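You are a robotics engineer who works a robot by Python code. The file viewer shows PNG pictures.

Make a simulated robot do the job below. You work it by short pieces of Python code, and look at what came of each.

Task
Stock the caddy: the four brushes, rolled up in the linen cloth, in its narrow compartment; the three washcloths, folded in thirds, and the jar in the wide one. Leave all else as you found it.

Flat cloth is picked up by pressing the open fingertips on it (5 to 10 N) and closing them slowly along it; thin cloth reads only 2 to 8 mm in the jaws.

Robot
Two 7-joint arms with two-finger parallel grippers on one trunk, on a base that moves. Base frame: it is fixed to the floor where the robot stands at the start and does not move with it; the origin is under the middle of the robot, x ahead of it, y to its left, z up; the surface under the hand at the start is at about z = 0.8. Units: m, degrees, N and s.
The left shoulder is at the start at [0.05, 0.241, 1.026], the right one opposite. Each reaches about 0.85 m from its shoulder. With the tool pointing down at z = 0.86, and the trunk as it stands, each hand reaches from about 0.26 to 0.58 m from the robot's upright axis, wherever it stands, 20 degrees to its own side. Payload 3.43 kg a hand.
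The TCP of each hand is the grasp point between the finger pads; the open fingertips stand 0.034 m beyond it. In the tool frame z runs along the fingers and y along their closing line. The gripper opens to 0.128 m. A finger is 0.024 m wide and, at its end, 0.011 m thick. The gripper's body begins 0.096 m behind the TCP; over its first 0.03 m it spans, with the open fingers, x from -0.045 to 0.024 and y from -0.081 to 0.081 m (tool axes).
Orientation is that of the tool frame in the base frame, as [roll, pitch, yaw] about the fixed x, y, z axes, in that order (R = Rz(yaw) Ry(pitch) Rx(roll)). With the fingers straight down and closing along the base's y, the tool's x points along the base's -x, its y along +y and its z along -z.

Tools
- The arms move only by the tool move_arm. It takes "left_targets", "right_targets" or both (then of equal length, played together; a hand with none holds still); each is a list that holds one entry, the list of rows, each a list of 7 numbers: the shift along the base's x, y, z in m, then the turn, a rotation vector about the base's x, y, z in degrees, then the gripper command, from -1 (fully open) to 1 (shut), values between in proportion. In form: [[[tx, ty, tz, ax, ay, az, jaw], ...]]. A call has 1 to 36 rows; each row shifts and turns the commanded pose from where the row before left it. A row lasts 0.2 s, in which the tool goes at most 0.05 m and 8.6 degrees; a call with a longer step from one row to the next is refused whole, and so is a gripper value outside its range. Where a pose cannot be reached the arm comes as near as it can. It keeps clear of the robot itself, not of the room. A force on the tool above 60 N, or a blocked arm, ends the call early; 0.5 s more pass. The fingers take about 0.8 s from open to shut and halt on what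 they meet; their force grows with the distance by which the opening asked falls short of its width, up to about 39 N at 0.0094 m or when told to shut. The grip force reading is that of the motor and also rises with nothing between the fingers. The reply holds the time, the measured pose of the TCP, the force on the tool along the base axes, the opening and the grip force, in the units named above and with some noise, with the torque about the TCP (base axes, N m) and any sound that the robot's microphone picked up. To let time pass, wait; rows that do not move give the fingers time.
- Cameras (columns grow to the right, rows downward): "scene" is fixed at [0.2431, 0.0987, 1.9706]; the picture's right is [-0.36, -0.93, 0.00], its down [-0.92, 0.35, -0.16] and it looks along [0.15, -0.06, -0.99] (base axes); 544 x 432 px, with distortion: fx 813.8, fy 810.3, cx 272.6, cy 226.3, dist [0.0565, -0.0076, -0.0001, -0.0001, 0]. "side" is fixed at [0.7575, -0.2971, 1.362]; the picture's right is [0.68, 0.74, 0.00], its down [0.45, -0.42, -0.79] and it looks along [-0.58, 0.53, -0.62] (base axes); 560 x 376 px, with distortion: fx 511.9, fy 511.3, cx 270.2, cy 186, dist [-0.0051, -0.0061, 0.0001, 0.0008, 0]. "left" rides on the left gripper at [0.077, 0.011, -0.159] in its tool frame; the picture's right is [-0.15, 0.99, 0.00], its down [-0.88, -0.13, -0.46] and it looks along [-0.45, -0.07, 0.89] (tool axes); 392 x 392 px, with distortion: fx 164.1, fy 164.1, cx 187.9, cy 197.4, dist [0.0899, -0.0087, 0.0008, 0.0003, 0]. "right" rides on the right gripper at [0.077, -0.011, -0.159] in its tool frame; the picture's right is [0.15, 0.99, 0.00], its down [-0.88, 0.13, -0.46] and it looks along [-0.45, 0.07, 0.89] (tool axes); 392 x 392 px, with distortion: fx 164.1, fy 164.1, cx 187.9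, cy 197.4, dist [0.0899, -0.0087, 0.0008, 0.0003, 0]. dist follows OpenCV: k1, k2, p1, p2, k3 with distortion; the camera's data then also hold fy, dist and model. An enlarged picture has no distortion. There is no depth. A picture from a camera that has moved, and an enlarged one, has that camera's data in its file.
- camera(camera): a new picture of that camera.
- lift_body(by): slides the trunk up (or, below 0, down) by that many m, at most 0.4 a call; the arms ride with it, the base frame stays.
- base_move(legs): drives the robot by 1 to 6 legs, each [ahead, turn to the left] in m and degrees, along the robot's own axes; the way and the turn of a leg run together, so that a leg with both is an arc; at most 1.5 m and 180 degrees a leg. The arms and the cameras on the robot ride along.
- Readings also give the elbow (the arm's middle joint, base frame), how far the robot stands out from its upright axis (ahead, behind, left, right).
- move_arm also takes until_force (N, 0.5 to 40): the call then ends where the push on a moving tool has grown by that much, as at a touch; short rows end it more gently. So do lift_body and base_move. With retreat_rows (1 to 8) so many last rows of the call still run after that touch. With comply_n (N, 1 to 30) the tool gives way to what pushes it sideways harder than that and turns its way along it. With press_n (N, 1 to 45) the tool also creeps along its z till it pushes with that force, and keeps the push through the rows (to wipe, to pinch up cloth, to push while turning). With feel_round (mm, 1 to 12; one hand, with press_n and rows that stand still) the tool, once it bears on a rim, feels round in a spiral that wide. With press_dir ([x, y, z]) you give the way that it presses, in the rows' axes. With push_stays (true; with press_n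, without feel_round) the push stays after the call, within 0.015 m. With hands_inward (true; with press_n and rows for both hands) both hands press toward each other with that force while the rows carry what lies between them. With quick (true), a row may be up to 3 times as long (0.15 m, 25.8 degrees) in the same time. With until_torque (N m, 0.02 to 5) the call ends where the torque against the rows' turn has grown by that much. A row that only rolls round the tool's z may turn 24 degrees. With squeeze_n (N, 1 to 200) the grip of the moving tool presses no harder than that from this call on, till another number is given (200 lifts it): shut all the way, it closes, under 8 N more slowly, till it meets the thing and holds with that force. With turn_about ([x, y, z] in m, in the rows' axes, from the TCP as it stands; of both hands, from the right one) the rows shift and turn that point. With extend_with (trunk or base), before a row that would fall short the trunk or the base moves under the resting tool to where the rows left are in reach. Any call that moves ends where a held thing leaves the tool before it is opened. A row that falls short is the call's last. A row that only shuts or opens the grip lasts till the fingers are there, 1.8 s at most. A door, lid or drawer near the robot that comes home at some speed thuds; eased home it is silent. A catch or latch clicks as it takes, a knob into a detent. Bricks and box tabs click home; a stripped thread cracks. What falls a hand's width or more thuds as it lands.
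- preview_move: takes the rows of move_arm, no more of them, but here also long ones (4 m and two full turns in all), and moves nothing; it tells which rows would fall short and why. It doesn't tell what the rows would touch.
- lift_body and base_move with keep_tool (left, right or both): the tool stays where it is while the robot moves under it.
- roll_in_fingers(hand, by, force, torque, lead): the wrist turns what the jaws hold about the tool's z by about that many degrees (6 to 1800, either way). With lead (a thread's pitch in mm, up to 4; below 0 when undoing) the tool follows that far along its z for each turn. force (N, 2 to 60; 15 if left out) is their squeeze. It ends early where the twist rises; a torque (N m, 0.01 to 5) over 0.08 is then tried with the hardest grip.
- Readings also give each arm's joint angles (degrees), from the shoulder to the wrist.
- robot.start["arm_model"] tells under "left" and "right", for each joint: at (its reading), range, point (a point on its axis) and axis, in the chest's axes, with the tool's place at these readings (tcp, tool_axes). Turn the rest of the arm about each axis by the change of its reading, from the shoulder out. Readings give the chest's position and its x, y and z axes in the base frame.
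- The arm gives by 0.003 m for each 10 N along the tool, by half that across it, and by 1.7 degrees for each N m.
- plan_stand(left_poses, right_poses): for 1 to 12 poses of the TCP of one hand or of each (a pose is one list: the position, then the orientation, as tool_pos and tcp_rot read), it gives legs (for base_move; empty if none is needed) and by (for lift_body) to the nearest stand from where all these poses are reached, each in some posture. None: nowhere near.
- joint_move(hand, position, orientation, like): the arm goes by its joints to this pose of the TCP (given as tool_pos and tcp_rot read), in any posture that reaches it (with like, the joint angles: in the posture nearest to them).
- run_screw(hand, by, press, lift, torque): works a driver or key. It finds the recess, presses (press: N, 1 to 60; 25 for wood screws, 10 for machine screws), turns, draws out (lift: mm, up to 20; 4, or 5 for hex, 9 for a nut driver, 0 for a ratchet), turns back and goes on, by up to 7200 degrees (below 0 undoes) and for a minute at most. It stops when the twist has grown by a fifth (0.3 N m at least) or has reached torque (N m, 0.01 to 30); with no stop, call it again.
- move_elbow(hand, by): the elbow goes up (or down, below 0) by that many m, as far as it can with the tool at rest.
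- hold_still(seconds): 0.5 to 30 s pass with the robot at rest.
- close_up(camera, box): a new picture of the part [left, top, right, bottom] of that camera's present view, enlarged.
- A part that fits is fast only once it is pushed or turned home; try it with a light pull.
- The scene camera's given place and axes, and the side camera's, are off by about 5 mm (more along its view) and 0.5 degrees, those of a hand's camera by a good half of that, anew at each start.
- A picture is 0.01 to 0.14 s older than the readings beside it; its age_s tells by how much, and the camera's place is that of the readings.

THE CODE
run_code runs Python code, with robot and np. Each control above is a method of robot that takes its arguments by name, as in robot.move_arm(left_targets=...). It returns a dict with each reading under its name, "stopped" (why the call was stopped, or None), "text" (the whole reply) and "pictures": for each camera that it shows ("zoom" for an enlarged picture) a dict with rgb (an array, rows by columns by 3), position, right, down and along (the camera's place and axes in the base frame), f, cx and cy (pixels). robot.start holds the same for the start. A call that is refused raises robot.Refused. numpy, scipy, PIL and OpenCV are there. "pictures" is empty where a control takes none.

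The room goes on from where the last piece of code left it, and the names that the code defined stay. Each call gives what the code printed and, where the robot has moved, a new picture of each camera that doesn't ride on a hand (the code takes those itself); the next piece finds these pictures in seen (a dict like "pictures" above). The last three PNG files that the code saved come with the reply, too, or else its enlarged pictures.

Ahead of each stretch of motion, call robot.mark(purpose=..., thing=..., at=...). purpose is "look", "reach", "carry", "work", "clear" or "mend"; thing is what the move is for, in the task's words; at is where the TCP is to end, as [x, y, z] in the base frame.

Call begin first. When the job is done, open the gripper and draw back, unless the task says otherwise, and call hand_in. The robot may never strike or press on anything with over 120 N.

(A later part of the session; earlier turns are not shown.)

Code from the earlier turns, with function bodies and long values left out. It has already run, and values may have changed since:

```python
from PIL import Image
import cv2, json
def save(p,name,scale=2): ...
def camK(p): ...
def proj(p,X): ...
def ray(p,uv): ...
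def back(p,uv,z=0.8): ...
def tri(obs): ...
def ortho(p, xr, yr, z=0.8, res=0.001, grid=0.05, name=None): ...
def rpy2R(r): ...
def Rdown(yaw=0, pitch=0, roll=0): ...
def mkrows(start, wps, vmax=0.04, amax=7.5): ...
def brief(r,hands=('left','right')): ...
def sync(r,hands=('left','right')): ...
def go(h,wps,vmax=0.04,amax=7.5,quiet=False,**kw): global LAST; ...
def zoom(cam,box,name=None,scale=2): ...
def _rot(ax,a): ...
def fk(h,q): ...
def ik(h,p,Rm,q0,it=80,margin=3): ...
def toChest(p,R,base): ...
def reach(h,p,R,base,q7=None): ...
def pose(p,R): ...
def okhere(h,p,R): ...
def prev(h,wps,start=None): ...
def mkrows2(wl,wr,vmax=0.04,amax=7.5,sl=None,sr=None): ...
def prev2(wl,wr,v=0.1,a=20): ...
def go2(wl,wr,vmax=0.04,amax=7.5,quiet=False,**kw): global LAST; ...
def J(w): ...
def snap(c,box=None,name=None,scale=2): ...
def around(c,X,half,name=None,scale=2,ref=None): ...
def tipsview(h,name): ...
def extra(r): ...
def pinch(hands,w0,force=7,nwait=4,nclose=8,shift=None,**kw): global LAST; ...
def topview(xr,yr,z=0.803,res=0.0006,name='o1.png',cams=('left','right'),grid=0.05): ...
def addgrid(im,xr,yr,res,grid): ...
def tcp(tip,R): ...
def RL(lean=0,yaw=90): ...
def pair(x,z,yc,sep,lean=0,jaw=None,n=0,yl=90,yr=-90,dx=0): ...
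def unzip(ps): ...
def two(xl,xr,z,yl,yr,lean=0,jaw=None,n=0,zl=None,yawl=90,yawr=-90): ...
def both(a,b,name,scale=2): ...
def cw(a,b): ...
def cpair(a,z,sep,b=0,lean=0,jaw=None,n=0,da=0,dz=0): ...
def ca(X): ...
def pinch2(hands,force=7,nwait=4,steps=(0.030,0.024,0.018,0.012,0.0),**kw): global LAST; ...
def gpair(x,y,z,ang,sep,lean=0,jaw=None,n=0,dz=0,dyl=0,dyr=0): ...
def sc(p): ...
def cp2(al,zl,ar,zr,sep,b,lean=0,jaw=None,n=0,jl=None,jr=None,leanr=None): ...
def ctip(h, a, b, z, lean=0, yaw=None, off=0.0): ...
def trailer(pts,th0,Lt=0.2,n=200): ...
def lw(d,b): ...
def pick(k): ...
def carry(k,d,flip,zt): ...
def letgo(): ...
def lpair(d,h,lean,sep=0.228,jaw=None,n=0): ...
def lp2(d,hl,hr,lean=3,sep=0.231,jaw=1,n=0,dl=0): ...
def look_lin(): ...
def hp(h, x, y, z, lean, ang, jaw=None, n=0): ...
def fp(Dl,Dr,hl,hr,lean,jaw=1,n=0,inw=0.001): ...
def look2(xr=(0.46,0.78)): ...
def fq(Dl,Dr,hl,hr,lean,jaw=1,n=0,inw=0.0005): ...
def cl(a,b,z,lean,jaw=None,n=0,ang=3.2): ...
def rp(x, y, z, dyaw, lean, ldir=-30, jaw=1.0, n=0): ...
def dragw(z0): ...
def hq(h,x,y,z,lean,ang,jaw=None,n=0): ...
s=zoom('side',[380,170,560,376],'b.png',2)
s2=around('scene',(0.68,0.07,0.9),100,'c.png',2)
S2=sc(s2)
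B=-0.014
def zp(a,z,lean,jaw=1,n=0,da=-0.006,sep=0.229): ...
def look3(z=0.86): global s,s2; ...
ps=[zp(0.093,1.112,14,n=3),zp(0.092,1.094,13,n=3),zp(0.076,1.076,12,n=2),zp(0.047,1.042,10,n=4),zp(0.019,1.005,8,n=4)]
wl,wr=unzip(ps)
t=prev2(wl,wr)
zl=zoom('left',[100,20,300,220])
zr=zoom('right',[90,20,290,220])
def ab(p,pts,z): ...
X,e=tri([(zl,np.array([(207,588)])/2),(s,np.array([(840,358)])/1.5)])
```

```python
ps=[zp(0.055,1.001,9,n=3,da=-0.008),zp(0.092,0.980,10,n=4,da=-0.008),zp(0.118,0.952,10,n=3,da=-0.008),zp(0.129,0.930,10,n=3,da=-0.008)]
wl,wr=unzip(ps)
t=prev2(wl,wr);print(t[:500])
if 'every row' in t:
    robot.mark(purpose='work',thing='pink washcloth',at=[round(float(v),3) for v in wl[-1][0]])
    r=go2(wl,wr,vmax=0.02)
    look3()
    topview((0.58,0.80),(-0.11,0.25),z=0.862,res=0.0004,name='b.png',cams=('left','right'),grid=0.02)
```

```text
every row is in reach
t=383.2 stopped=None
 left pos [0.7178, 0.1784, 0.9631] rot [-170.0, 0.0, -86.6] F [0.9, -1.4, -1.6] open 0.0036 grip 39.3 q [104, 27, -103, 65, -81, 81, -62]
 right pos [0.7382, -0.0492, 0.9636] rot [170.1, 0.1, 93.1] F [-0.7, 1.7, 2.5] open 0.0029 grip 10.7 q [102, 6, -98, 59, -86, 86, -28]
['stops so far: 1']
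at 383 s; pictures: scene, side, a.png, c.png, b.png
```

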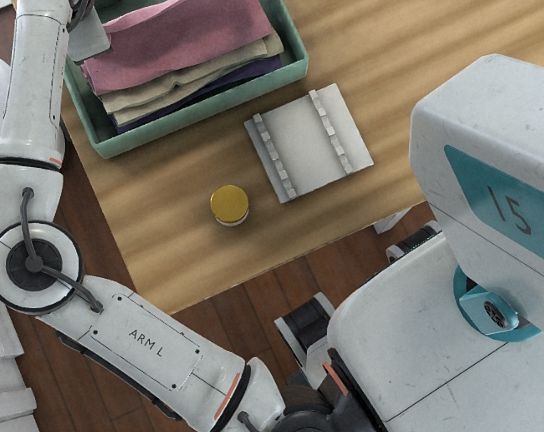

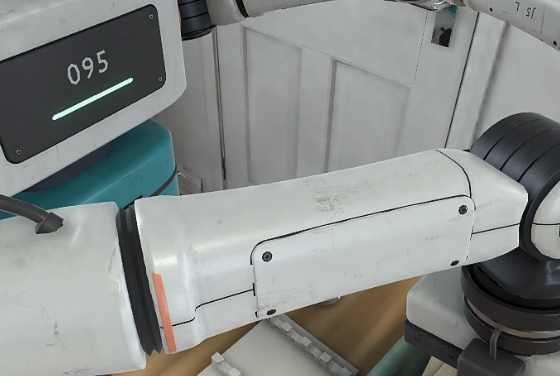

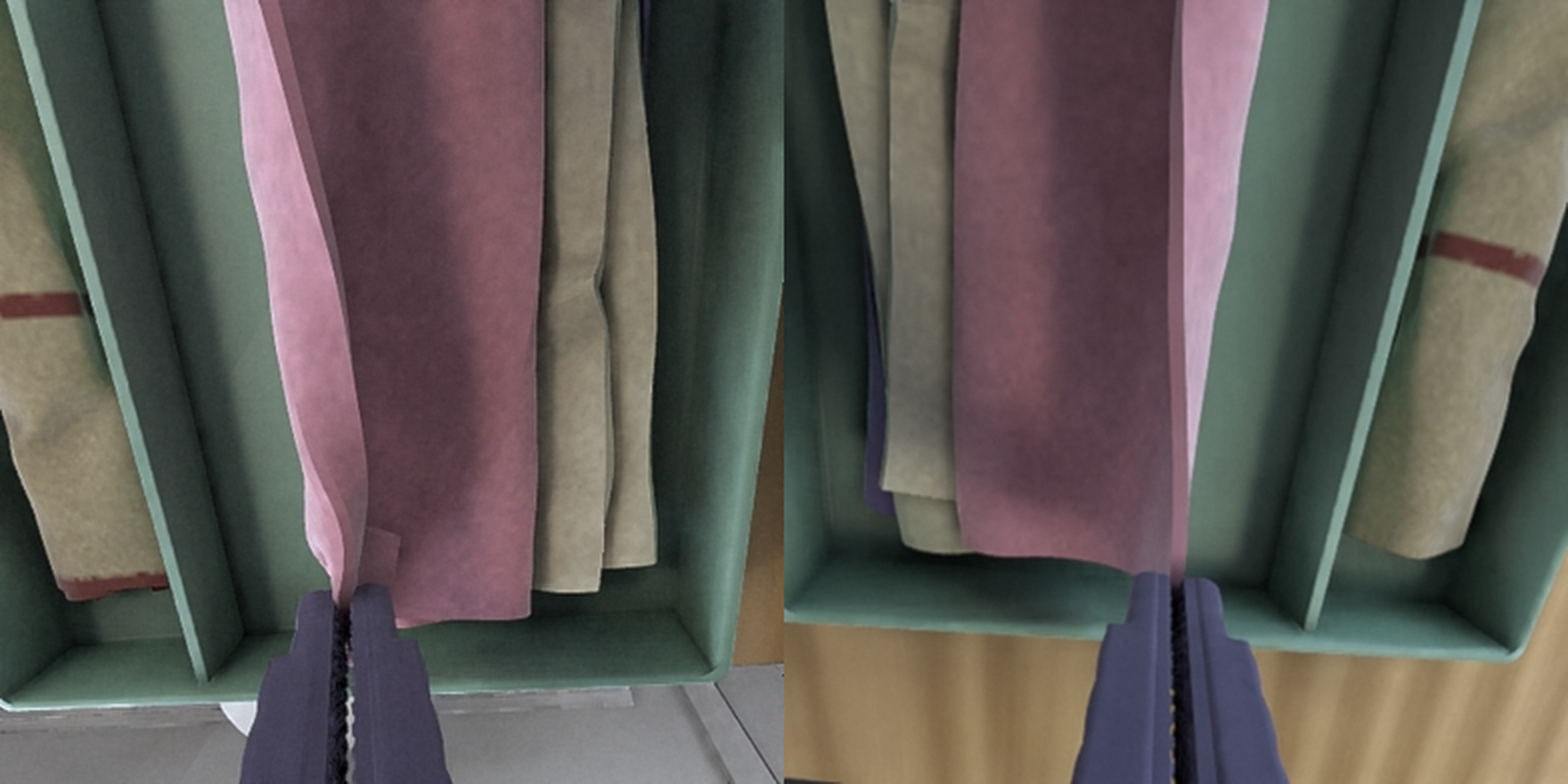

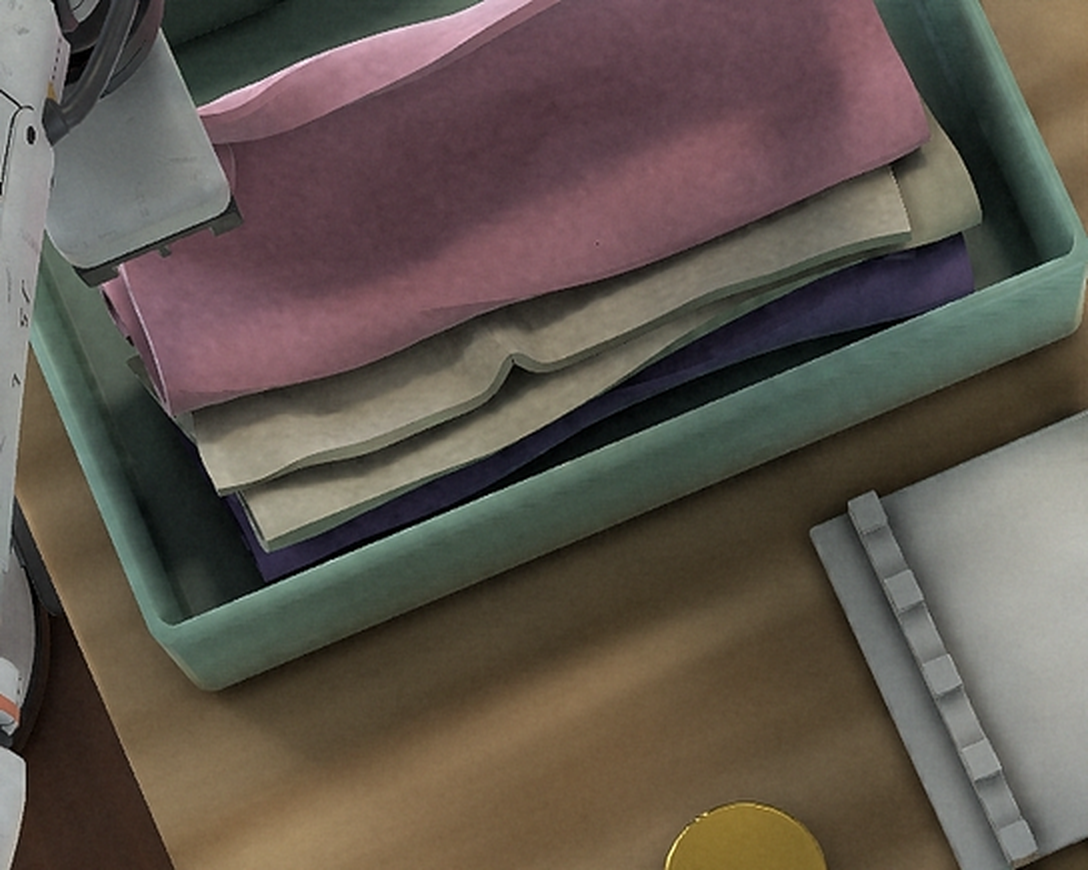

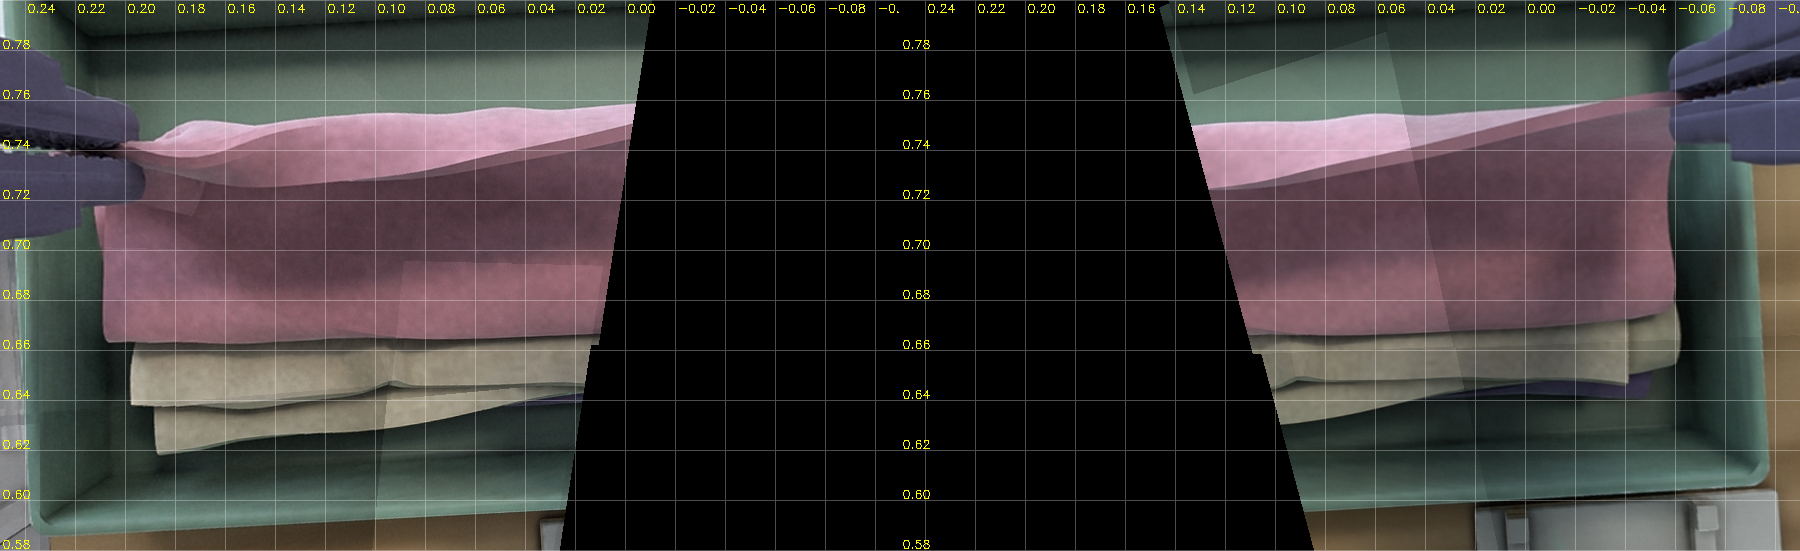

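```python
import time
def simfold(path,c=0.014,L=0.245,mu=0.9,th=0.004,N=28,dt=8e-4,surf=None,curl=0.0,speed=0.12,release=False,X0=None):
    ds=L/(N-1);g=9.81
    path=np.array(path,float)
    X=np.c_[np.full(N,path[0,0]),path[0,1]-ds*np.arange(N)] if X0 is None else X0.copy()
    if X0 is None: X[:,0]+=curl*(np.arange(N)/(N-1))**4
    V=np.zeros_like(X);kb=g*c**3/ds**4
    seg=np.linalg.norm(np.diff(path,axis=0),axis=1);T=np.r_[0,np.cumsum(seg/speed)]
    w=np.ones(N);w[0]=0
    I,Jx=np.meshgrid(np.arange(N),np.arange(N-1),indexing='ij');ok=(np.abs(I-Jx-0.5)>2)
    out=[];k=1;t=0
    if surf is None: surf=lambda a: np.interp(a,[-1,0.01,0.02,0.042,0.105,0.118,0.135,1],[0.80,0.82,0.840,0.848,0.849,0.84,0.807,0.807])
    while t<T[-1]+0.15:
        t+=dt
        H=np.array([np.interp(t,T,path[:,0]),np.interp(t,T,path[:,1])])
        Xe=np.vstack([X[0]+[0,ds],X])
        C=Xe[2:]-2*Xe[1:-1]+Xe[:-2]
        F=np.zeros_like(Xe);F[2:]-=C;F[1:-1]+=2*C;F[:-2]-=C
        V+=dt*(kb*F[1:]+[0,-g]);V*=1-12*dt
        P=X+dt*V;P[0]=H
        for it in range(3):
            for o_ in (0,1):
                i=np.arange(o_,N-1,2);d=P[i+1]-P[i];l=np.linalg.norm(d,axis=1)[:,None]
                cor=(l-ds)*d/l/(w[i]+w[i+1])[:,None]
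                P[i]+=w[i,None]*cor;P[i+1]-=w[i+1,None]*cor
        pen=surf(P[:,0])+th/2-P[:,1];m=pen>0
        if m.any():
            P[m,1]+=pen[m];dx=P[m,0]-X[m,0];P[m,0]-=np.clip(dx,-mu*pen[m],mu*pen[m])
        A_=P[:-1];D=P[1:]-A_;R=P[:,None]-A_[None];u=np.clip((R*D).sum(2)/(D*D).sum(1),0,1)
        E=R-u[...,None]*D;dist=np.linalg.norm(E,axis=2);dist[~ok]=1
        j=dist.argmin(1);dm=dist[np.arange(N),j]
        for i in np.nonzero(dm<th)[0]:
            jj=j[i];uu=u[i,jj];n=E[i,jj]/dm[i];p=(th-dm[i])*0.3
            rel=(P[i]-X[i])-((1-uu)*(P[jj]-X[jj])+uu*(P[jj+1]-X[jj+1]));tt=np.array([-n[1],n[0]])
            cor=p*n-np.clip(rel@tt*0.5,-mu*p,mu*p)*tt
            P[i]+=w[i]*cor;P[jj]-=w[jj]*(1-uu)*cor;P[jj+1]-=uu*cor
        V=(P-X)/dt;X=P
        if k<len(T) and t>=T[k]: out.append(X.copy());k+=1
    out.append(X.copy());return out
def desc(X):
    a=X[:,0];lo=X[:,1]<0.9
    # folds: extrema of a along the cloth
    s=np.arange(len(X))[::-1]*np.linalg.norm(X[1]-X[0])
    ex=[i for i in range(1,len(X)-1) if (a[i]-a[i-1])*(a[i+1]-a[i])<0]
    return 'edge %.3f/%.3f '%tuple(X[-1])+' '.join('[a %.3f z %.3f s %.3f]'%(a[i],X[i,1],s[i]) for i in ex[::-1])
path=[(0.093,1.112),(0.092,1.094),(0.076,1.076),(0.047,1.042),(0.019,1.005),(0.055,1.001),(0.092,0.980),(0.118,0.952),(0.129,0.930)]
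t0=time.time()
res={}
for c in (0.010,0.015,0.02):
  for L in (0.235,0.25):
    o_=simfold(path,c=c,L=L,curl=0.015);res[c,L]=o_
    print(c,L,'| leg1:',desc(o_[3]),'| leg2:',desc(o_[-1]),round(time.time()-t0))
```

```text
0.01 0.235 | leg1: edge 0.096/0.851 [a 0.018 z 0.857 s 0.087] [a 0.022 z 0.918 s 0.149] | leg2: edge 0.096/0.851 [a 0.021 z 0.851 s 0.078] 2
0.01 0.25 | leg1: edge 0.104/0.851 [a 0.015 z 0.848 s 0.093] [a 0.022 z 0.921 s 0.167] | leg2: edge 0.105/0.851 [a 0.023 z 0.843 s 0.083] 3
0.015 0.235 | leg1: edge 0.096/0.851 [a 0.013 z 0.866 s 0.096] [a 0.020 z 0.953 s 0.184] | leg2: edge 0.097/0.851 [a 0.020 z 0.844 s 0.079] 4
0.015 0.25 | leg1: edge 0.104/0.851 [a 0.010 z 0.857 s 0.102] [a 0.019 z 0.968 s 0.214] | leg2: edge 0.105/0.851 [a 0.023 z 0.843 s 0.083] 6
0.02 0.235 | leg1: edge 0.096/0.851 [a 0.009 z 0.875 s 0.105] | leg2: edge 0.096/0.851 [a 0.023 z 0.855 s 0.078] 7
0.02 0.25 | leg1: edge 0.104/0.851 [a 0.005 z 0.867 s 0.112] | leg2: edge 0.104/0.851 [a 0.020 z 0.856 s 0.093] 8
at 383 s; pictures: none, as the robot has not moved
```

```python
for c,mu,L,curl in ((0.025,0.9,0.25,0.015),(0.03,0.9,0.25,0.015),(0.025,0.5,0.25,0.015),(0.03,0.5,0.25,0.015),(0.02,0.4,0.25,0.02),(0.02,0.9,0.255,0.035),(0.025,0.9,0.255,0.035)):
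    o_=simfold(path,c=c,L=L,curl=curl,mu=mu,dt=5e-4)
    print(c,mu,L,curl,'| leg1:',desc(o_[3]),'| leg2:',desc(o_[-1]))
z1=around('scene',(0.69,0.21,0.865),36,'a.png',2)
z2=around('scene',(0.70,-0.055,0.865),36,'b.png',2)
```

```text
0.025 0.9 0.25 0.015 | leg1: edge 0.103/0.851 [a 0.002 z 0.877 s 0.120] | leg2: edge 0.103/0.851 [a 0.021 z 0.862 s 0.093]
0.03 0.9 0.25 0.015 | leg1: edge 0.103/0.851 [a -0.001 z 0.887 s 0.130] | leg2: edge 0.103/0.851 [a 0.016 z 0.859 s 0.093]
0.025 0.5 0.25 0.015 | leg1: edge 0.103/0.851 [a 0.002 z 0.877 s 0.120] | leg2: edge 0.103/0.851 [a 0.021 z 0.862 s 0.093]
0.03 0.5 0.25 0.015 | leg1: edge 0.103/0.851 [a -0.001 z 0.887 s 0.130] | leg2: edge 0.103/0.851 [a 0.016 z 0.859 s 0.093]
0.02 0.4 0.25 0.02 | leg1: edge 0.106/0.850 [a 0.006 z 0.867 s 0.111] | leg2: edge 0.106/0.850 [a 0.015 z 0.845 s 0.093]
0.02 0.9 0.255 0.035 | leg1: edge 0.115/0.849 [a 0.009 z 0.873 s 0.123] [a 0.019 z 0.996 s 0.246] | leg2: edge 0.116/0.848 [a 0.022 z 0.845 s 0.095]
0.025 0.9 0.255 0.035 | leg1: edge 0.115/0.849 [a 0.006 z 0.883 s 0.132] | leg2: edge 0.115/0.849 [a 0.024 z 0.857 s 0.095]
at 383 s; pictures: a.png, b.png
```

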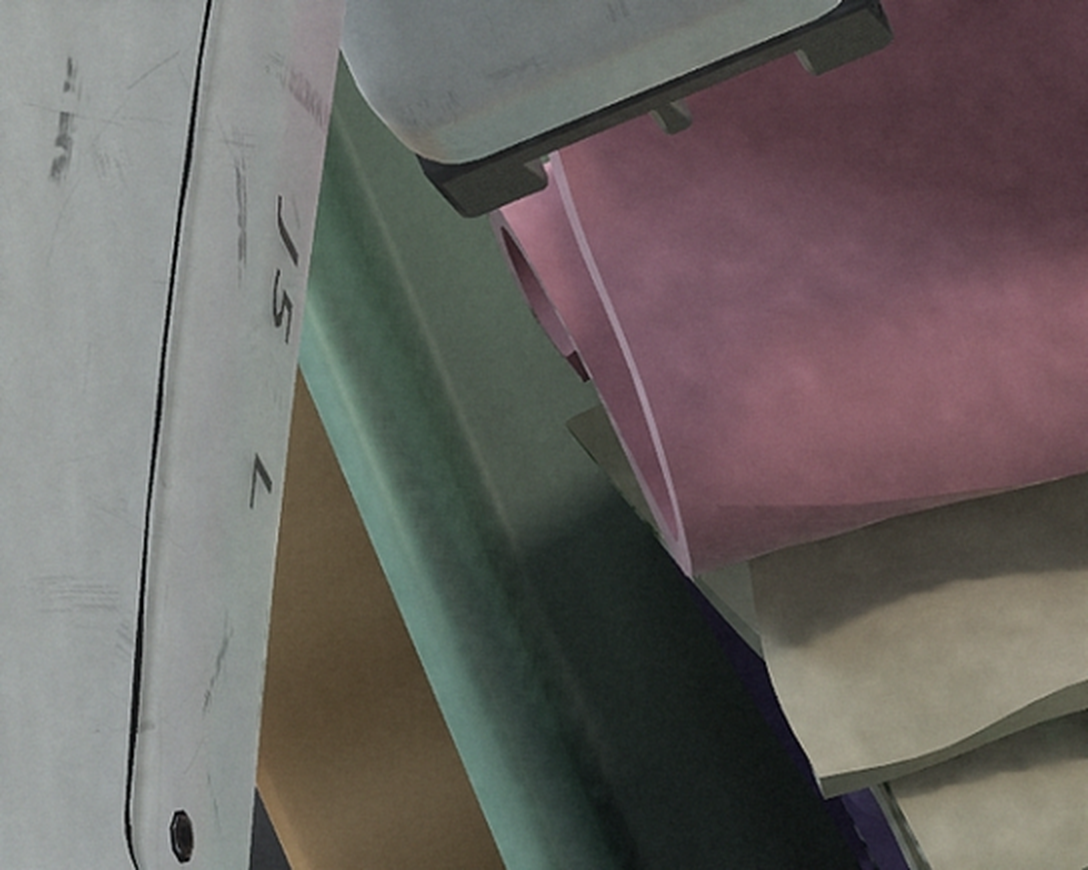

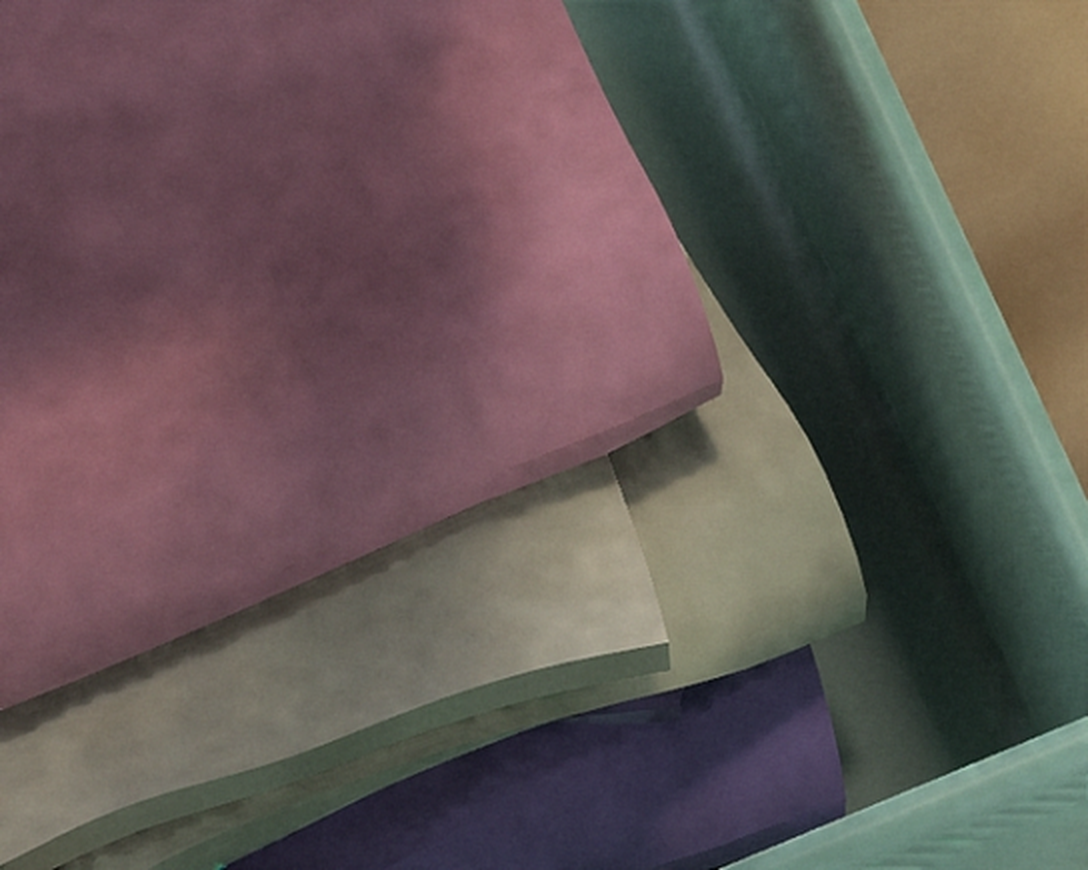

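```python
ps=[zp(0.112,0.975,10),zp(0.092,1.04,12),zp(0.095,1.095,14),zp(0.108,1.130,15,n=3),zp(0.108,1.130,15,n=3)]
wl,wr=unzip(ps)
t=prev2(wl,wr);print(t[:500])
if 'every row' in t:
    robot.mark(purpose='mend',thing='pink washcloth',at=[round(float(v),3) for v in wl[-1][0]])
    r=go2(wl,wr,vmax=0.025)
    zl=zoom('left',[130,0,310,180]);zr=zoom('right',[90,0,270,180]);both(zl,zr,'a.png',2)
    s=zoom('side',[440,260,560,376],'b.png',1.5)
    s2=around('scene',(0.67,0.07,0.87),100,'c.png',2)
```

```text
every row is in reach
t=386.0 stopped=None
 left pos [0.6941, 0.1774, 1.1627] rot [-165.1, -0.1, -86.6] F [-0.1, -3.1, -1.5] open 0.0036 grip 38.9 q [122, 25, -97, 58, -75, 97, -65]
 right pos [0.7128, -0.051, 1.1624] rot [164.9, 0.2, 93.1] F [-1.1, 1.2, -0.2] open 0.0029 grip 11.0 q [120, 1, -90, 49, -80, 102, -33]
['stops so far: 1']
at 387 s; pictures: scene, side, a.png, b.png, c.png
```

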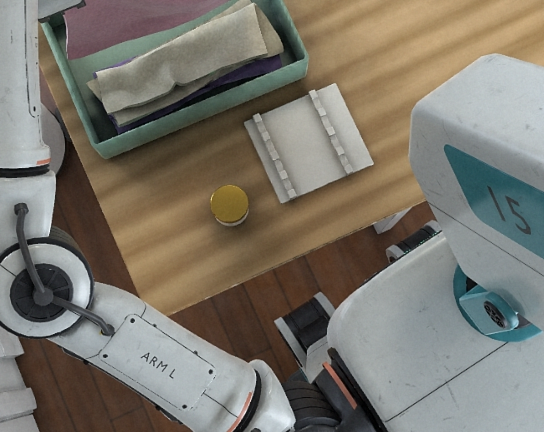

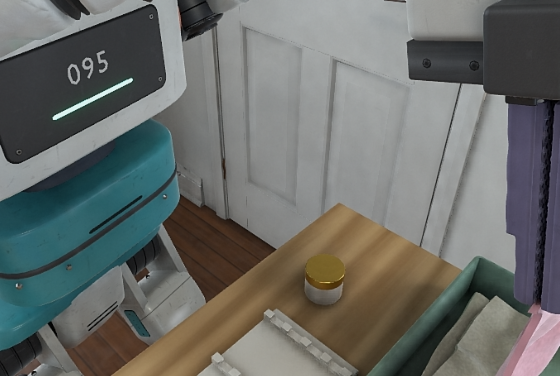

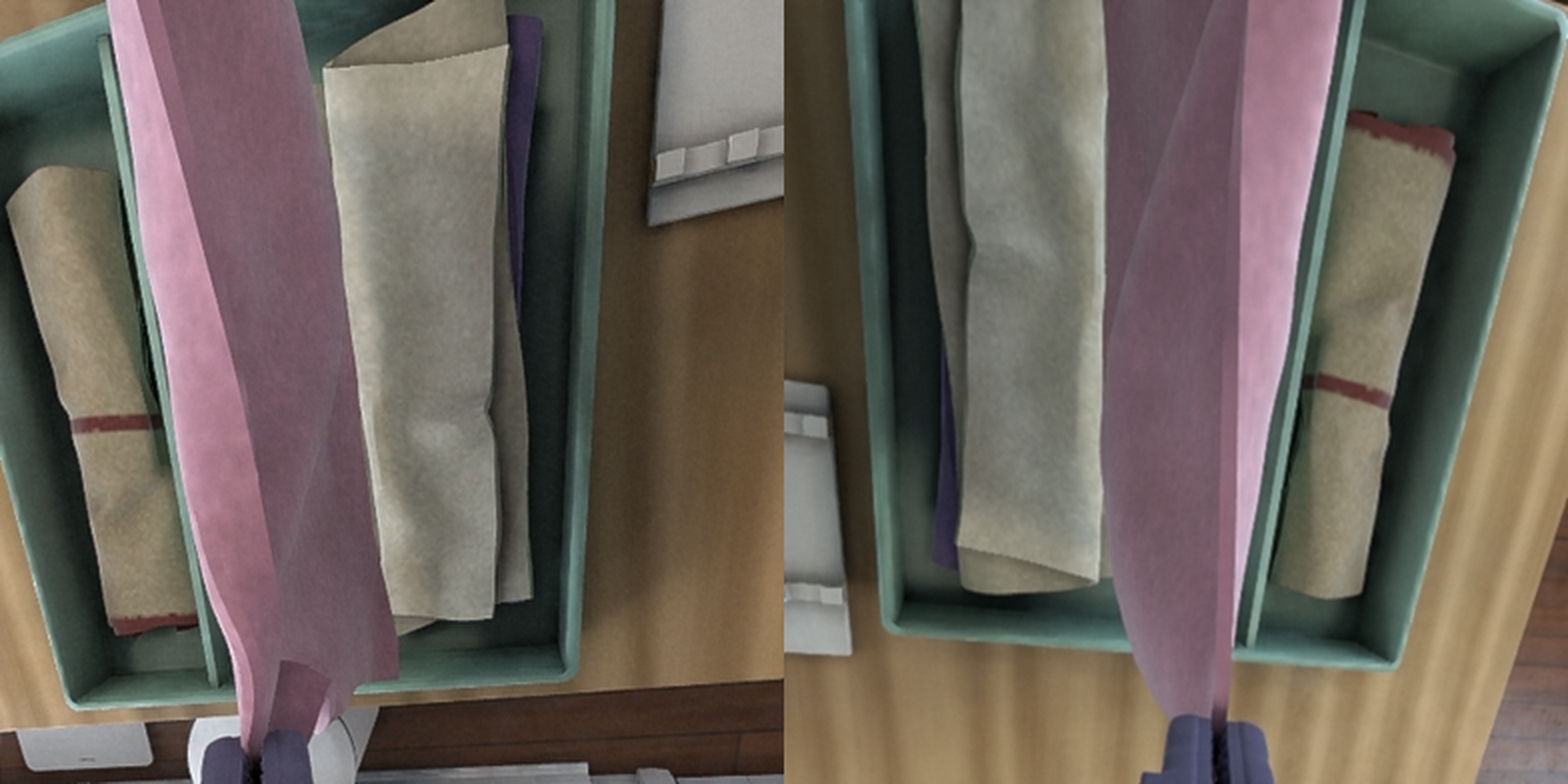

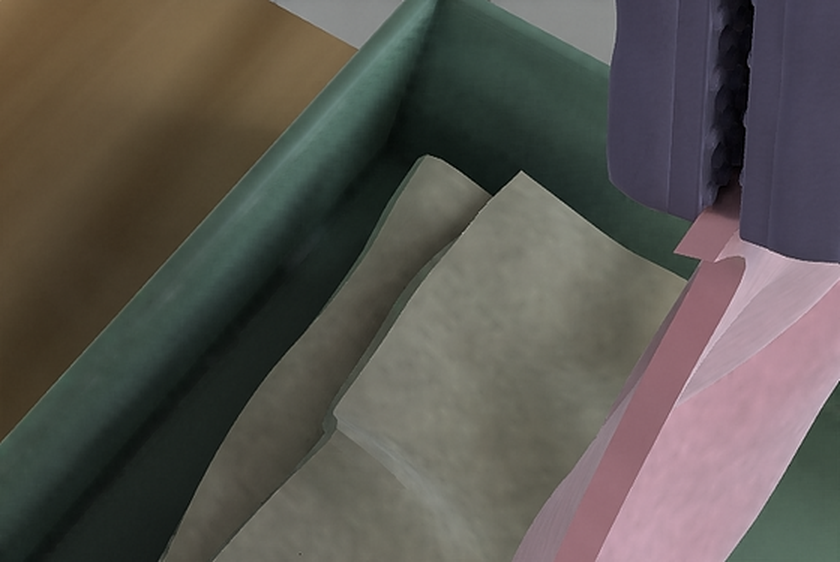

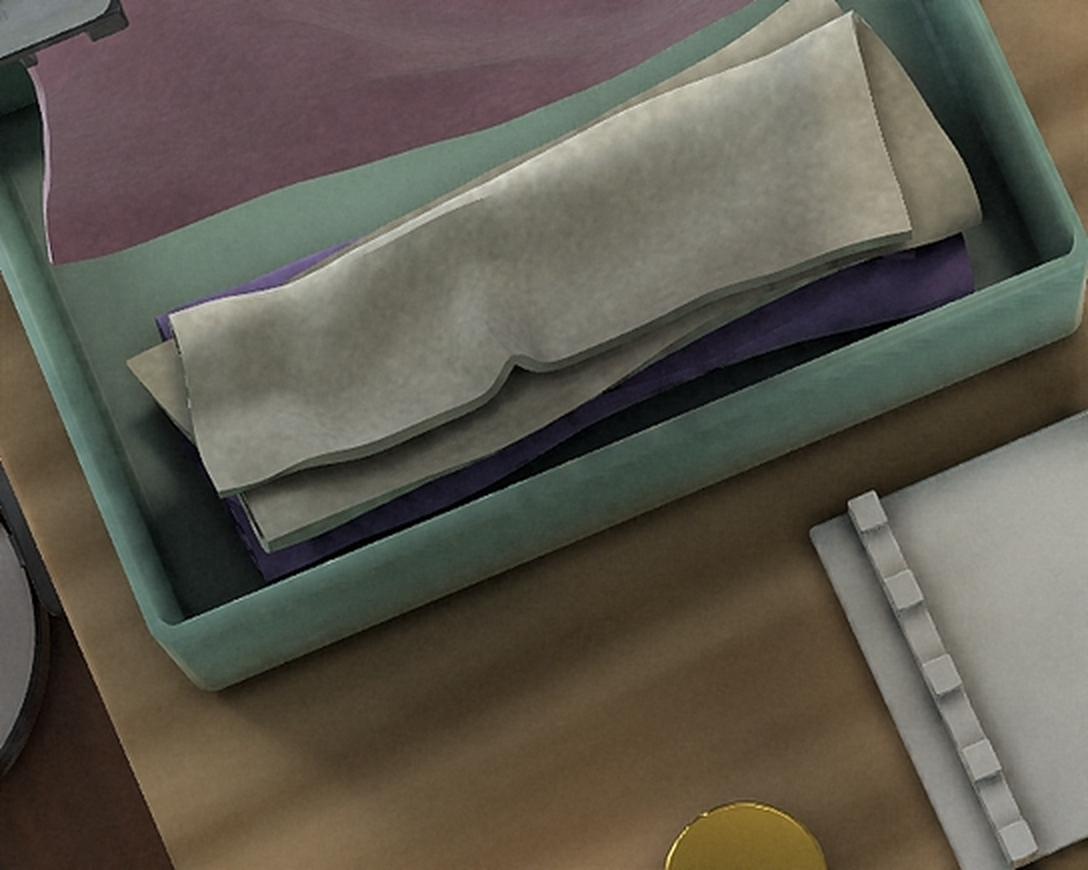

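```python
S2=sc(s2)
X,e=tri([(S2,np.array([(52,263)])/2),(zl,np.array([(397,680)])/2)]);print('LL corner',np.round(ca(X),3),e)
sp=[(52,263),(170,232),(300,183),(420,147),(560,100),(690,38),(750,3)]
lp=[(397,680),(385,580),(365,470),(350,340),(338,230),(325,130),(300,30)]
rpn=[(1107,20),(1106,200),(1103,380),(1105,500),(1115,590)]
for z in (0.86,0.87,0.88,0.89,0.90):
    print(z,'S',ab(S2,sp,z));print('    L',ab(zl,lp,z));print('    R',ab(zr,[(u-784,v) for u,v in rpn],z))
print('beige far-right top',np.round(ca(tri([(S2,np.array([(852,13)])/2),(zl,np.array([(326,67)])/2)])[0]),3))
print('beige near-right top',np.round(ca(tri([(S2,np.array([(910,232)])/2),(zl,np.array([(508,44)])/2)])[0]),3))
print('beige far-left top',ab(S2,[(170,316),(270,288),(400,228),(550,150),(700,80)],0.85))
```

```text
LL corner [[0.088 0.137 0.95 ]] [0.005885963090482906, 0.005885963090482956]
0.86 S [[0.132, 0.15], [0.126, 0.11], [0.124, 0.065], [0.12, 0.024], [0.116, -0.025], [0.118, -0.073], [0.121, -0.096]]
    L [[0.095, 0.159], [0.099, 0.098], [0.106, 0.039], [0.109, -0.022], [0.111, -0.068], [0.113, -0.106], [0.121, -0.141]]
    R [[0.099, 0.109], [0.104, 0.048], [0.108, -0.026], [0.114, -0.083], [0.124, -0.132]]
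0.87 S [[0.128, 0.149], [0.122, 0.11], [0.12, 0.065], [0.115, 0.024], [0.111, -0.024], [0.114, -0.071], [0.117, -0.094]]
    L [[0.094, 0.156], [0.097, 0.097], [0.104, 0.039], [0.107, -0.021], [0.109, -0.066], [0.112, -0.103], [0.119, -0.138]]
    R [[0.098, 0.106], [0.103, 0.046], [0.107, -0.026], [0.113, -0.082], [0.122, -0.13]]
0.88 S [[0.123, 0.148], [0.118, 0.109], [0.116, 0.065], [0.111, 0.024], [0.107, -0.023], [0.109, -0.07], [0.112, -0.093]]
    L [[0.093, 0.153], [0.096, 0.095], [0.103, 0.038], [0.106, -0.02], [0.108, -0.064], [0.11, -0.1], [0.118, -0.134]]
    R [[0.097, 0.102], [0.102, 0.044], [0.106, -0.027], [0.111, -0.082], [0.121, -0.128]]
0.89 S [[0.119, 0.147], [0.113, 0.109], [0.111, 0.065], [0.107, 0.025], [0.103, -0.022], [0.105, -0.069], [0.108, -0.092]]
    L [[0.092, 0.15], [0.095, 0.094], [0.102, 0.038], [0.104, -0.019], [0.106, -0.062], [0.109, -0.097], [0.116, -0.13]]
    R [[0.096, 0.099], [0.1, 0.042], [0.104, -0.027], [0.11, -0.081], [0.119, -0.126]]
0.9 S [[0.114, 0.146], [0.109, 0.108], [0.107, 0.064], [0.102, 0.025], [0.098, -0.022], [0.101, -0.068], [0.104, -0.09]]
    L [[0.091, 0.147], [0.094, 0.092], [0.1, 0.038], [0.103, -0.018], [0.105, -0.06], [0.107, -0.094], [0.114, -0.127]]
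    R [[0.095, 0.095], [0.099, 0.039], [0.103, -0.028], [0.108, -0.08], [0.117, -0.124]]
beige far-right top [[ 0.112 -0.129  0.846]]
beige near-right top [[ 0.031 -0.116  0.851]]
beige far-left top [[0.104, 0.122], [0.099, 0.088], [0.101, 0.041], [0.105, -0.015], [0.107, -0.071]]
at 387 s; pictures: none, as the robot has not moved
```

```python
r=robot.hold_still(seconds=1.5)
zl=zoom('left',[130,0,310,180]);s2=around('scene',(0.67,0.07,0.87),100,'c.png',2);zr=zoom('right',[90,0,270,180]);both(zl,zr,'a.png',2)
```

```text
at 391 s; pictures: scene, side, c.png, a.png
```

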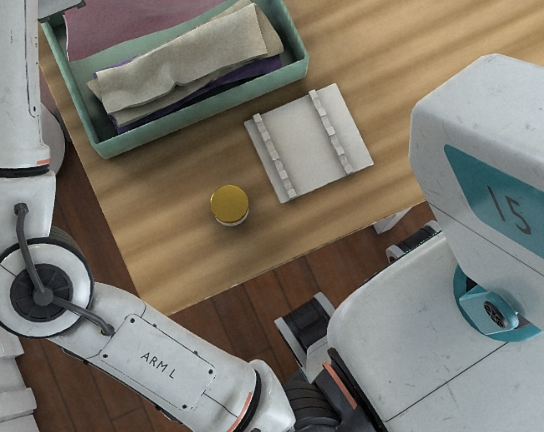

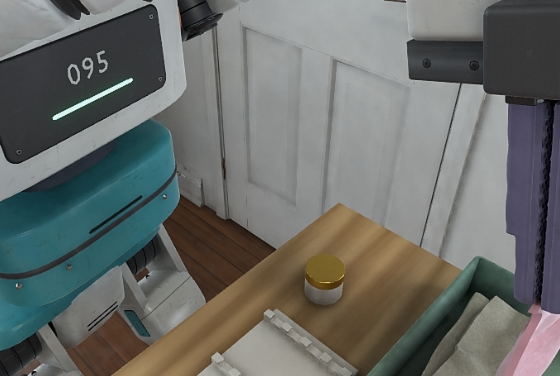

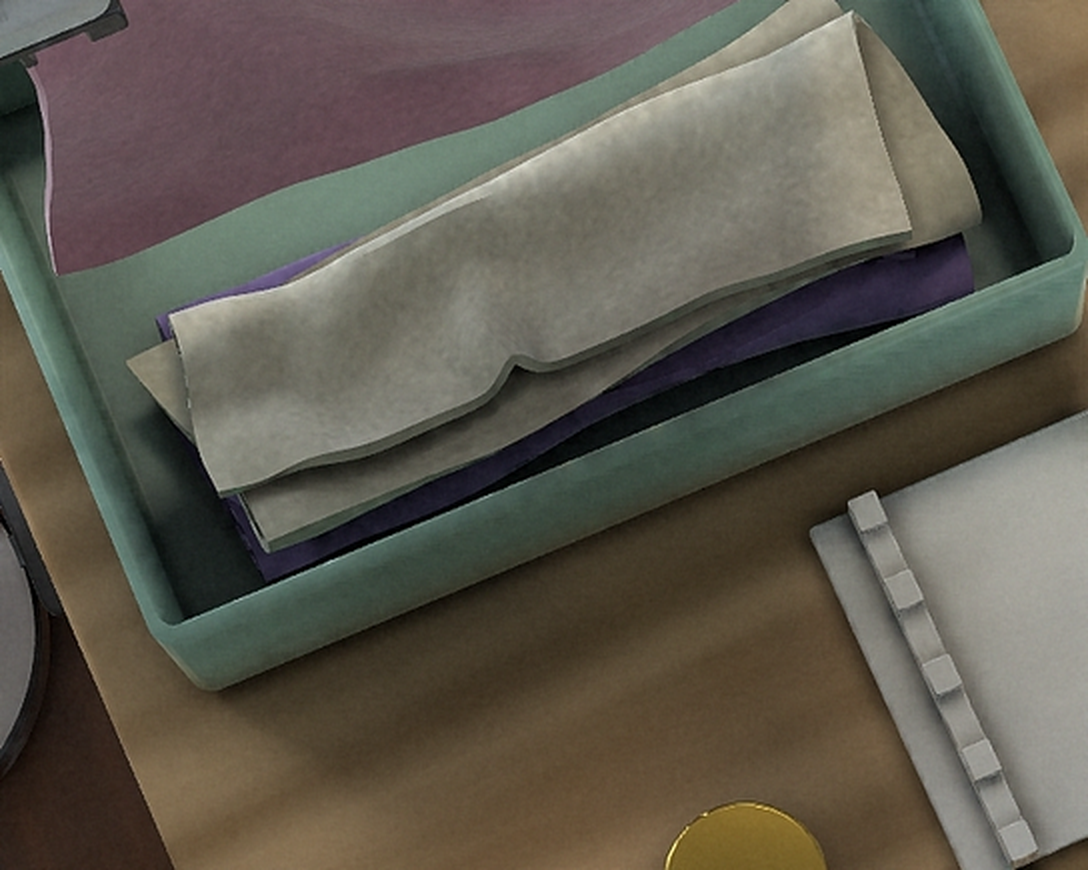

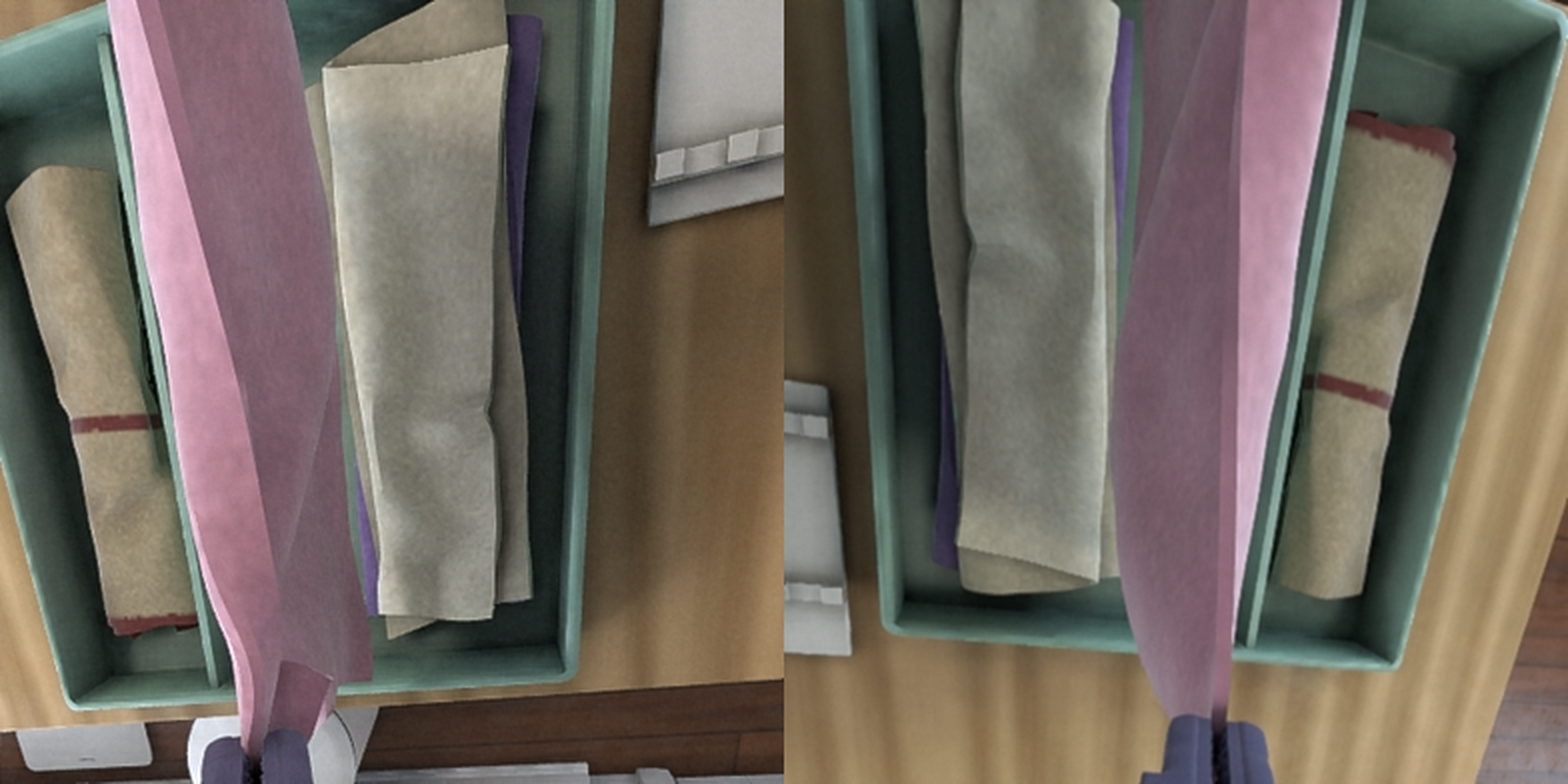

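```python
S2=sc(s2)
X,e=tri([(S2,np.array([(57,274)])/2),(zl,np.array([(372,681)])/2)]);print('LL corner',np.round(ca(X),3),e)
sp=[(57,274),(170,238),(300,183),(420,143),(560,92),(680,28),(725,3)]
lp=[(372,681),(360,580),(345,450),(335,340),(325,210),(303,100),(290,10)]
rpn=[(1143,20),(1135,200),(1117,360),(1111,480),(1120,590)]
for z in (0.87,0.885,0.90):
    print(z,'S',ab(S2,sp,z));print('    L',ab(zl,lp,z));print('    R',ab(zr,[(u-784,v) for u,v in rpn],z))
```

```text
LL corner [[0.104 0.144 0.913]] [0.0015940067941598655, 0.001594006794159996]
0.87 S [[0.124, 0.149], [0.12, 0.111], [0.12, 0.065], [0.117, 0.024], [0.114, -0.025], [0.118, -0.07], [0.12, -0.087]]
    L [[0.109, 0.155], [0.111, 0.095], [0.114, 0.028], [0.115, -0.022], [0.114, -0.074], [0.12, -0.115], [0.123, -0.145]]
    R [[0.114, 0.11], [0.116, 0.049], [0.113, -0.016], [0.115, -0.072], [0.125, -0.129]]
0.885 S [[0.117, 0.148], [0.113, 0.11], [0.113, 0.065], [0.11, 0.024], [0.107, -0.024], [0.112, -0.068], [0.114, -0.085]]
    L [[0.107, 0.151], [0.109, 0.093], [0.112, 0.028], [0.112, -0.021], [0.112, -0.071], [0.118, -0.11], [0.12, -0.139]]
    R [[0.111, 0.104], [0.114, 0.045], [0.111, -0.018], [0.113, -0.071], [0.123, -0.127]]
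0.9 S [[0.11, 0.146], [0.107, 0.109], [0.107, 0.064], [0.104, 0.025], [0.101, -0.023], [0.105, -0.066], [0.107, -0.083]]
    L [[0.104, 0.146], [0.107, 0.09], [0.109, 0.028], [0.11, -0.019], [0.11, -0.068], [0.115, -0.105], [0.117, -0.133]]
    R [[0.109, 0.099], [0.112, 0.042], [0.109, -0.019], [0.111, -0.071], [0.12, -0.124]]
at 391 s; pictures: none, as the robot has not moved
```

```python
pathR=[(0.116,1.112),(0.108,1.101),(0.088,1.092),(0.064,1.072),(0.038,1.043),(0.016,1.010),(0.045,0.998),(0.080,0.975),(0.105,0.947),(0.116,0.927),(0.092,0.925),(0.060,0.908),(0.036,0.882)]
def prof(X):
    a=X[:,0];s=np.arange(len(X))[::-1]*np.linalg.norm(X[1]-X[0]);return a,X[:,1],s
img=np.full((400,1500,3),255,np.uint8)
for k,(c,L,curl) in enumerate(((0.012,0.255,0.0),(0.018,0.255,-0.006),(0.018,0.247,0.004))):
    o_=simfold(pathR,c=c,L=L,curl=curl,dt=6e-4,N=32)
    print(c,L,curl,'\n  leg1:',desc(o_[4]),'\n  leg2:',desc(o_[8]),'\n  leg3:',desc(o_[-1]))
    for X,col in ((o_[4],(200,200,200)),(o_[8],(0,0,255)),(o_[-1],(255,0,0))):
        P=np.c_[k*500+50+X[:,0]*2500,390-(X[:,1]-0.82)*2500].astype(np.int32);cv2.polylines(img,[P],False,col,2)
    for a_ in (0,0.05,0.1,0.15): cv2.line(img,(int(k*500+50+a_*2500),0),(int(k*500+50+a_*2500),400),(0,160,0),1)
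Image.fromarray(img).save('a.png')
```

```text
0.012 0.255 0.0 
  leg1: edge 0.112/0.846 [a 0.125 z 0.836 s 0.017] 
  leg2: edge 0.111/0.847 [a 0.124 z 0.837 s 0.016] [a 0.034 z 0.849 s 0.115] 
  leg3: edge 0.111/0.847 [a 0.124 z 0.837 s 0.016] [a 0.035 z 0.848 s 0.115] [a 0.099 z 0.857 s 0.181]
0.018 0.255 -0.006 
  leg1: edge 0.112/0.846 [a 0.132 z 0.834 s 0.025] 
  leg2: edge 0.111/0.847 [a 0.133 z 0.837 s 0.025] [a 0.035 z 0.855 s 0.132] 
  leg3: edge 0.111/0.847 [a 0.132 z 0.837 s 0.025] [a 0.035 z 0.855 s 0.132] [a 0.091 z 0.857 s 0.189]
0.018 0.247 0.004 
  leg1: edge 0.116/0.846 [a 0.018 z 0.890 s 0.128] [a 0.019 z 0.930 s 0.168] 
  leg2: edge 0.116/0.846 [a 0.018 z 0.852 s 0.104] 
  leg3: edge 0.116/0.846 [a 0.018 z 0.853 s 0.104] [a 0.087 z 0.865 s 0.183]
at 391 s; pictures: a.png
```

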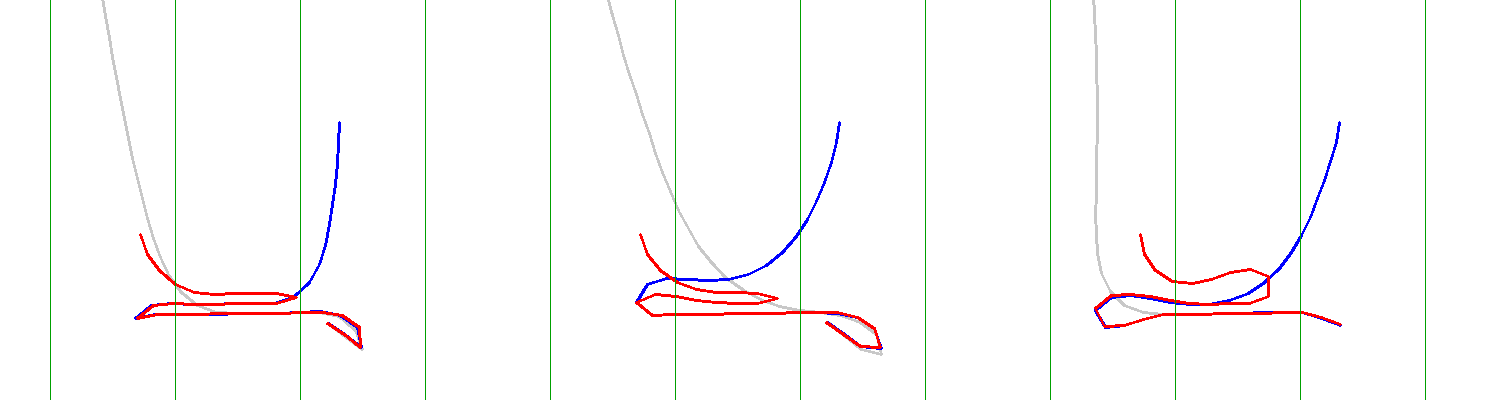

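```python
def trial(pathR,cases,marks):
    img=np.full((330,500*len(cases),3),255,np.uint8)
    for k,(c,L,curl) in enumerate(cases):
        o_=simfold(pathR,c=c,L=L,curl=curl,dt=6e-4,N=32,speed=0.1)
        print(c,L,curl,'\n  leg1:',desc(o_[marks[0]]),'\n  leg2:',desc(o_[marks[1]]),'\n  leg3:',desc(o_[-1]))
        for X,col in ((o_[marks[0]],(200,200,200)),(o_[marks[1]],(0,0,255)),(o_[-1],(255,0,0))):
            P=np.c_[k*500+50+X[:,0]*2500,320-(X[:,1]-0.82)*2500].astype(np.int32);cv2.polylines(img,[P],False,col,2)
        for a_ in (0,0.05,0.1,0.15): cv2.line(img,(int(k*500+50+a_*2500),0),(int(k*500+50+a_*2500),400),(0,160,0),1)
    Image.fromarray(img).save('a.png')
pathR=[(0.128,1.112),(0.128,1.095),(0.062,1.093),(0.040,1.068),(0.020,1.022),(0.050,1.005),(0.085,0.978),(0.110,0.947),(0.122,0.922),(0.096,0.922),(0.062,0.906),(0.036,0.882)]
trial(pathR,((0.012,0.255,0.0),(0.018,0.255,-0.006),(0.016,0.245,0.0),(0.016,0.265,0.0)),(3,7))
```

```text
0.012 0.255 0.0 
  leg1: edge 0.113/0.848 [a 0.024 z 0.874 s 0.107] [a 0.024 z 0.907 s 0.140] 
  leg2: edge 0.114/0.847 [a 0.017 z 0.843 s 0.099] 
  leg3: edge 0.112/0.849 [a 0.015 z 0.842 s 0.099] [a 0.094 z 0.856 s 0.181]
0.018 0.255 -0.006 
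  leg1: edge 0.114/0.849 [a 0.020 z 0.882 s 0.115] [a 0.022 z 0.940 s 0.173] 
  leg2: edge 0.114/0.849 [a 0.017 z 0.844 s 0.099] 
  leg3: edge 0.113/0.850 [a 0.016 z 0.844 s 0.099] [a 0.093 z 0.855 s 0.181]
0.016 0.245 0.0 
  leg1: edge 0.100/0.851 [a 0.018 z 0.880 s 0.103] [a 0.021 z 0.943 s 0.166] 
  leg2: edge 0.100/0.851 [a 0.014 z 0.842 s 0.087] 
  leg3: edge 0.098/0.851 [a 0.013 z 0.841 s 0.087] [a 0.096 z 0.857 s 0.174]
0.016 0.265 0.0 
  leg1: edge 0.121/0.838 [a 0.022 z 0.885 s 0.129] [a 0.023 z 0.919 s 0.163] 
  leg2: edge 0.121/0.839 [a 0.015 z 0.842 s 0.111] 
  leg3: edge 0.121/0.841 [a 0.014 z 0.841 s 0.111] [a 0.096 z 0.858 s 0.197]
at 391 s; pictures: a.png
```

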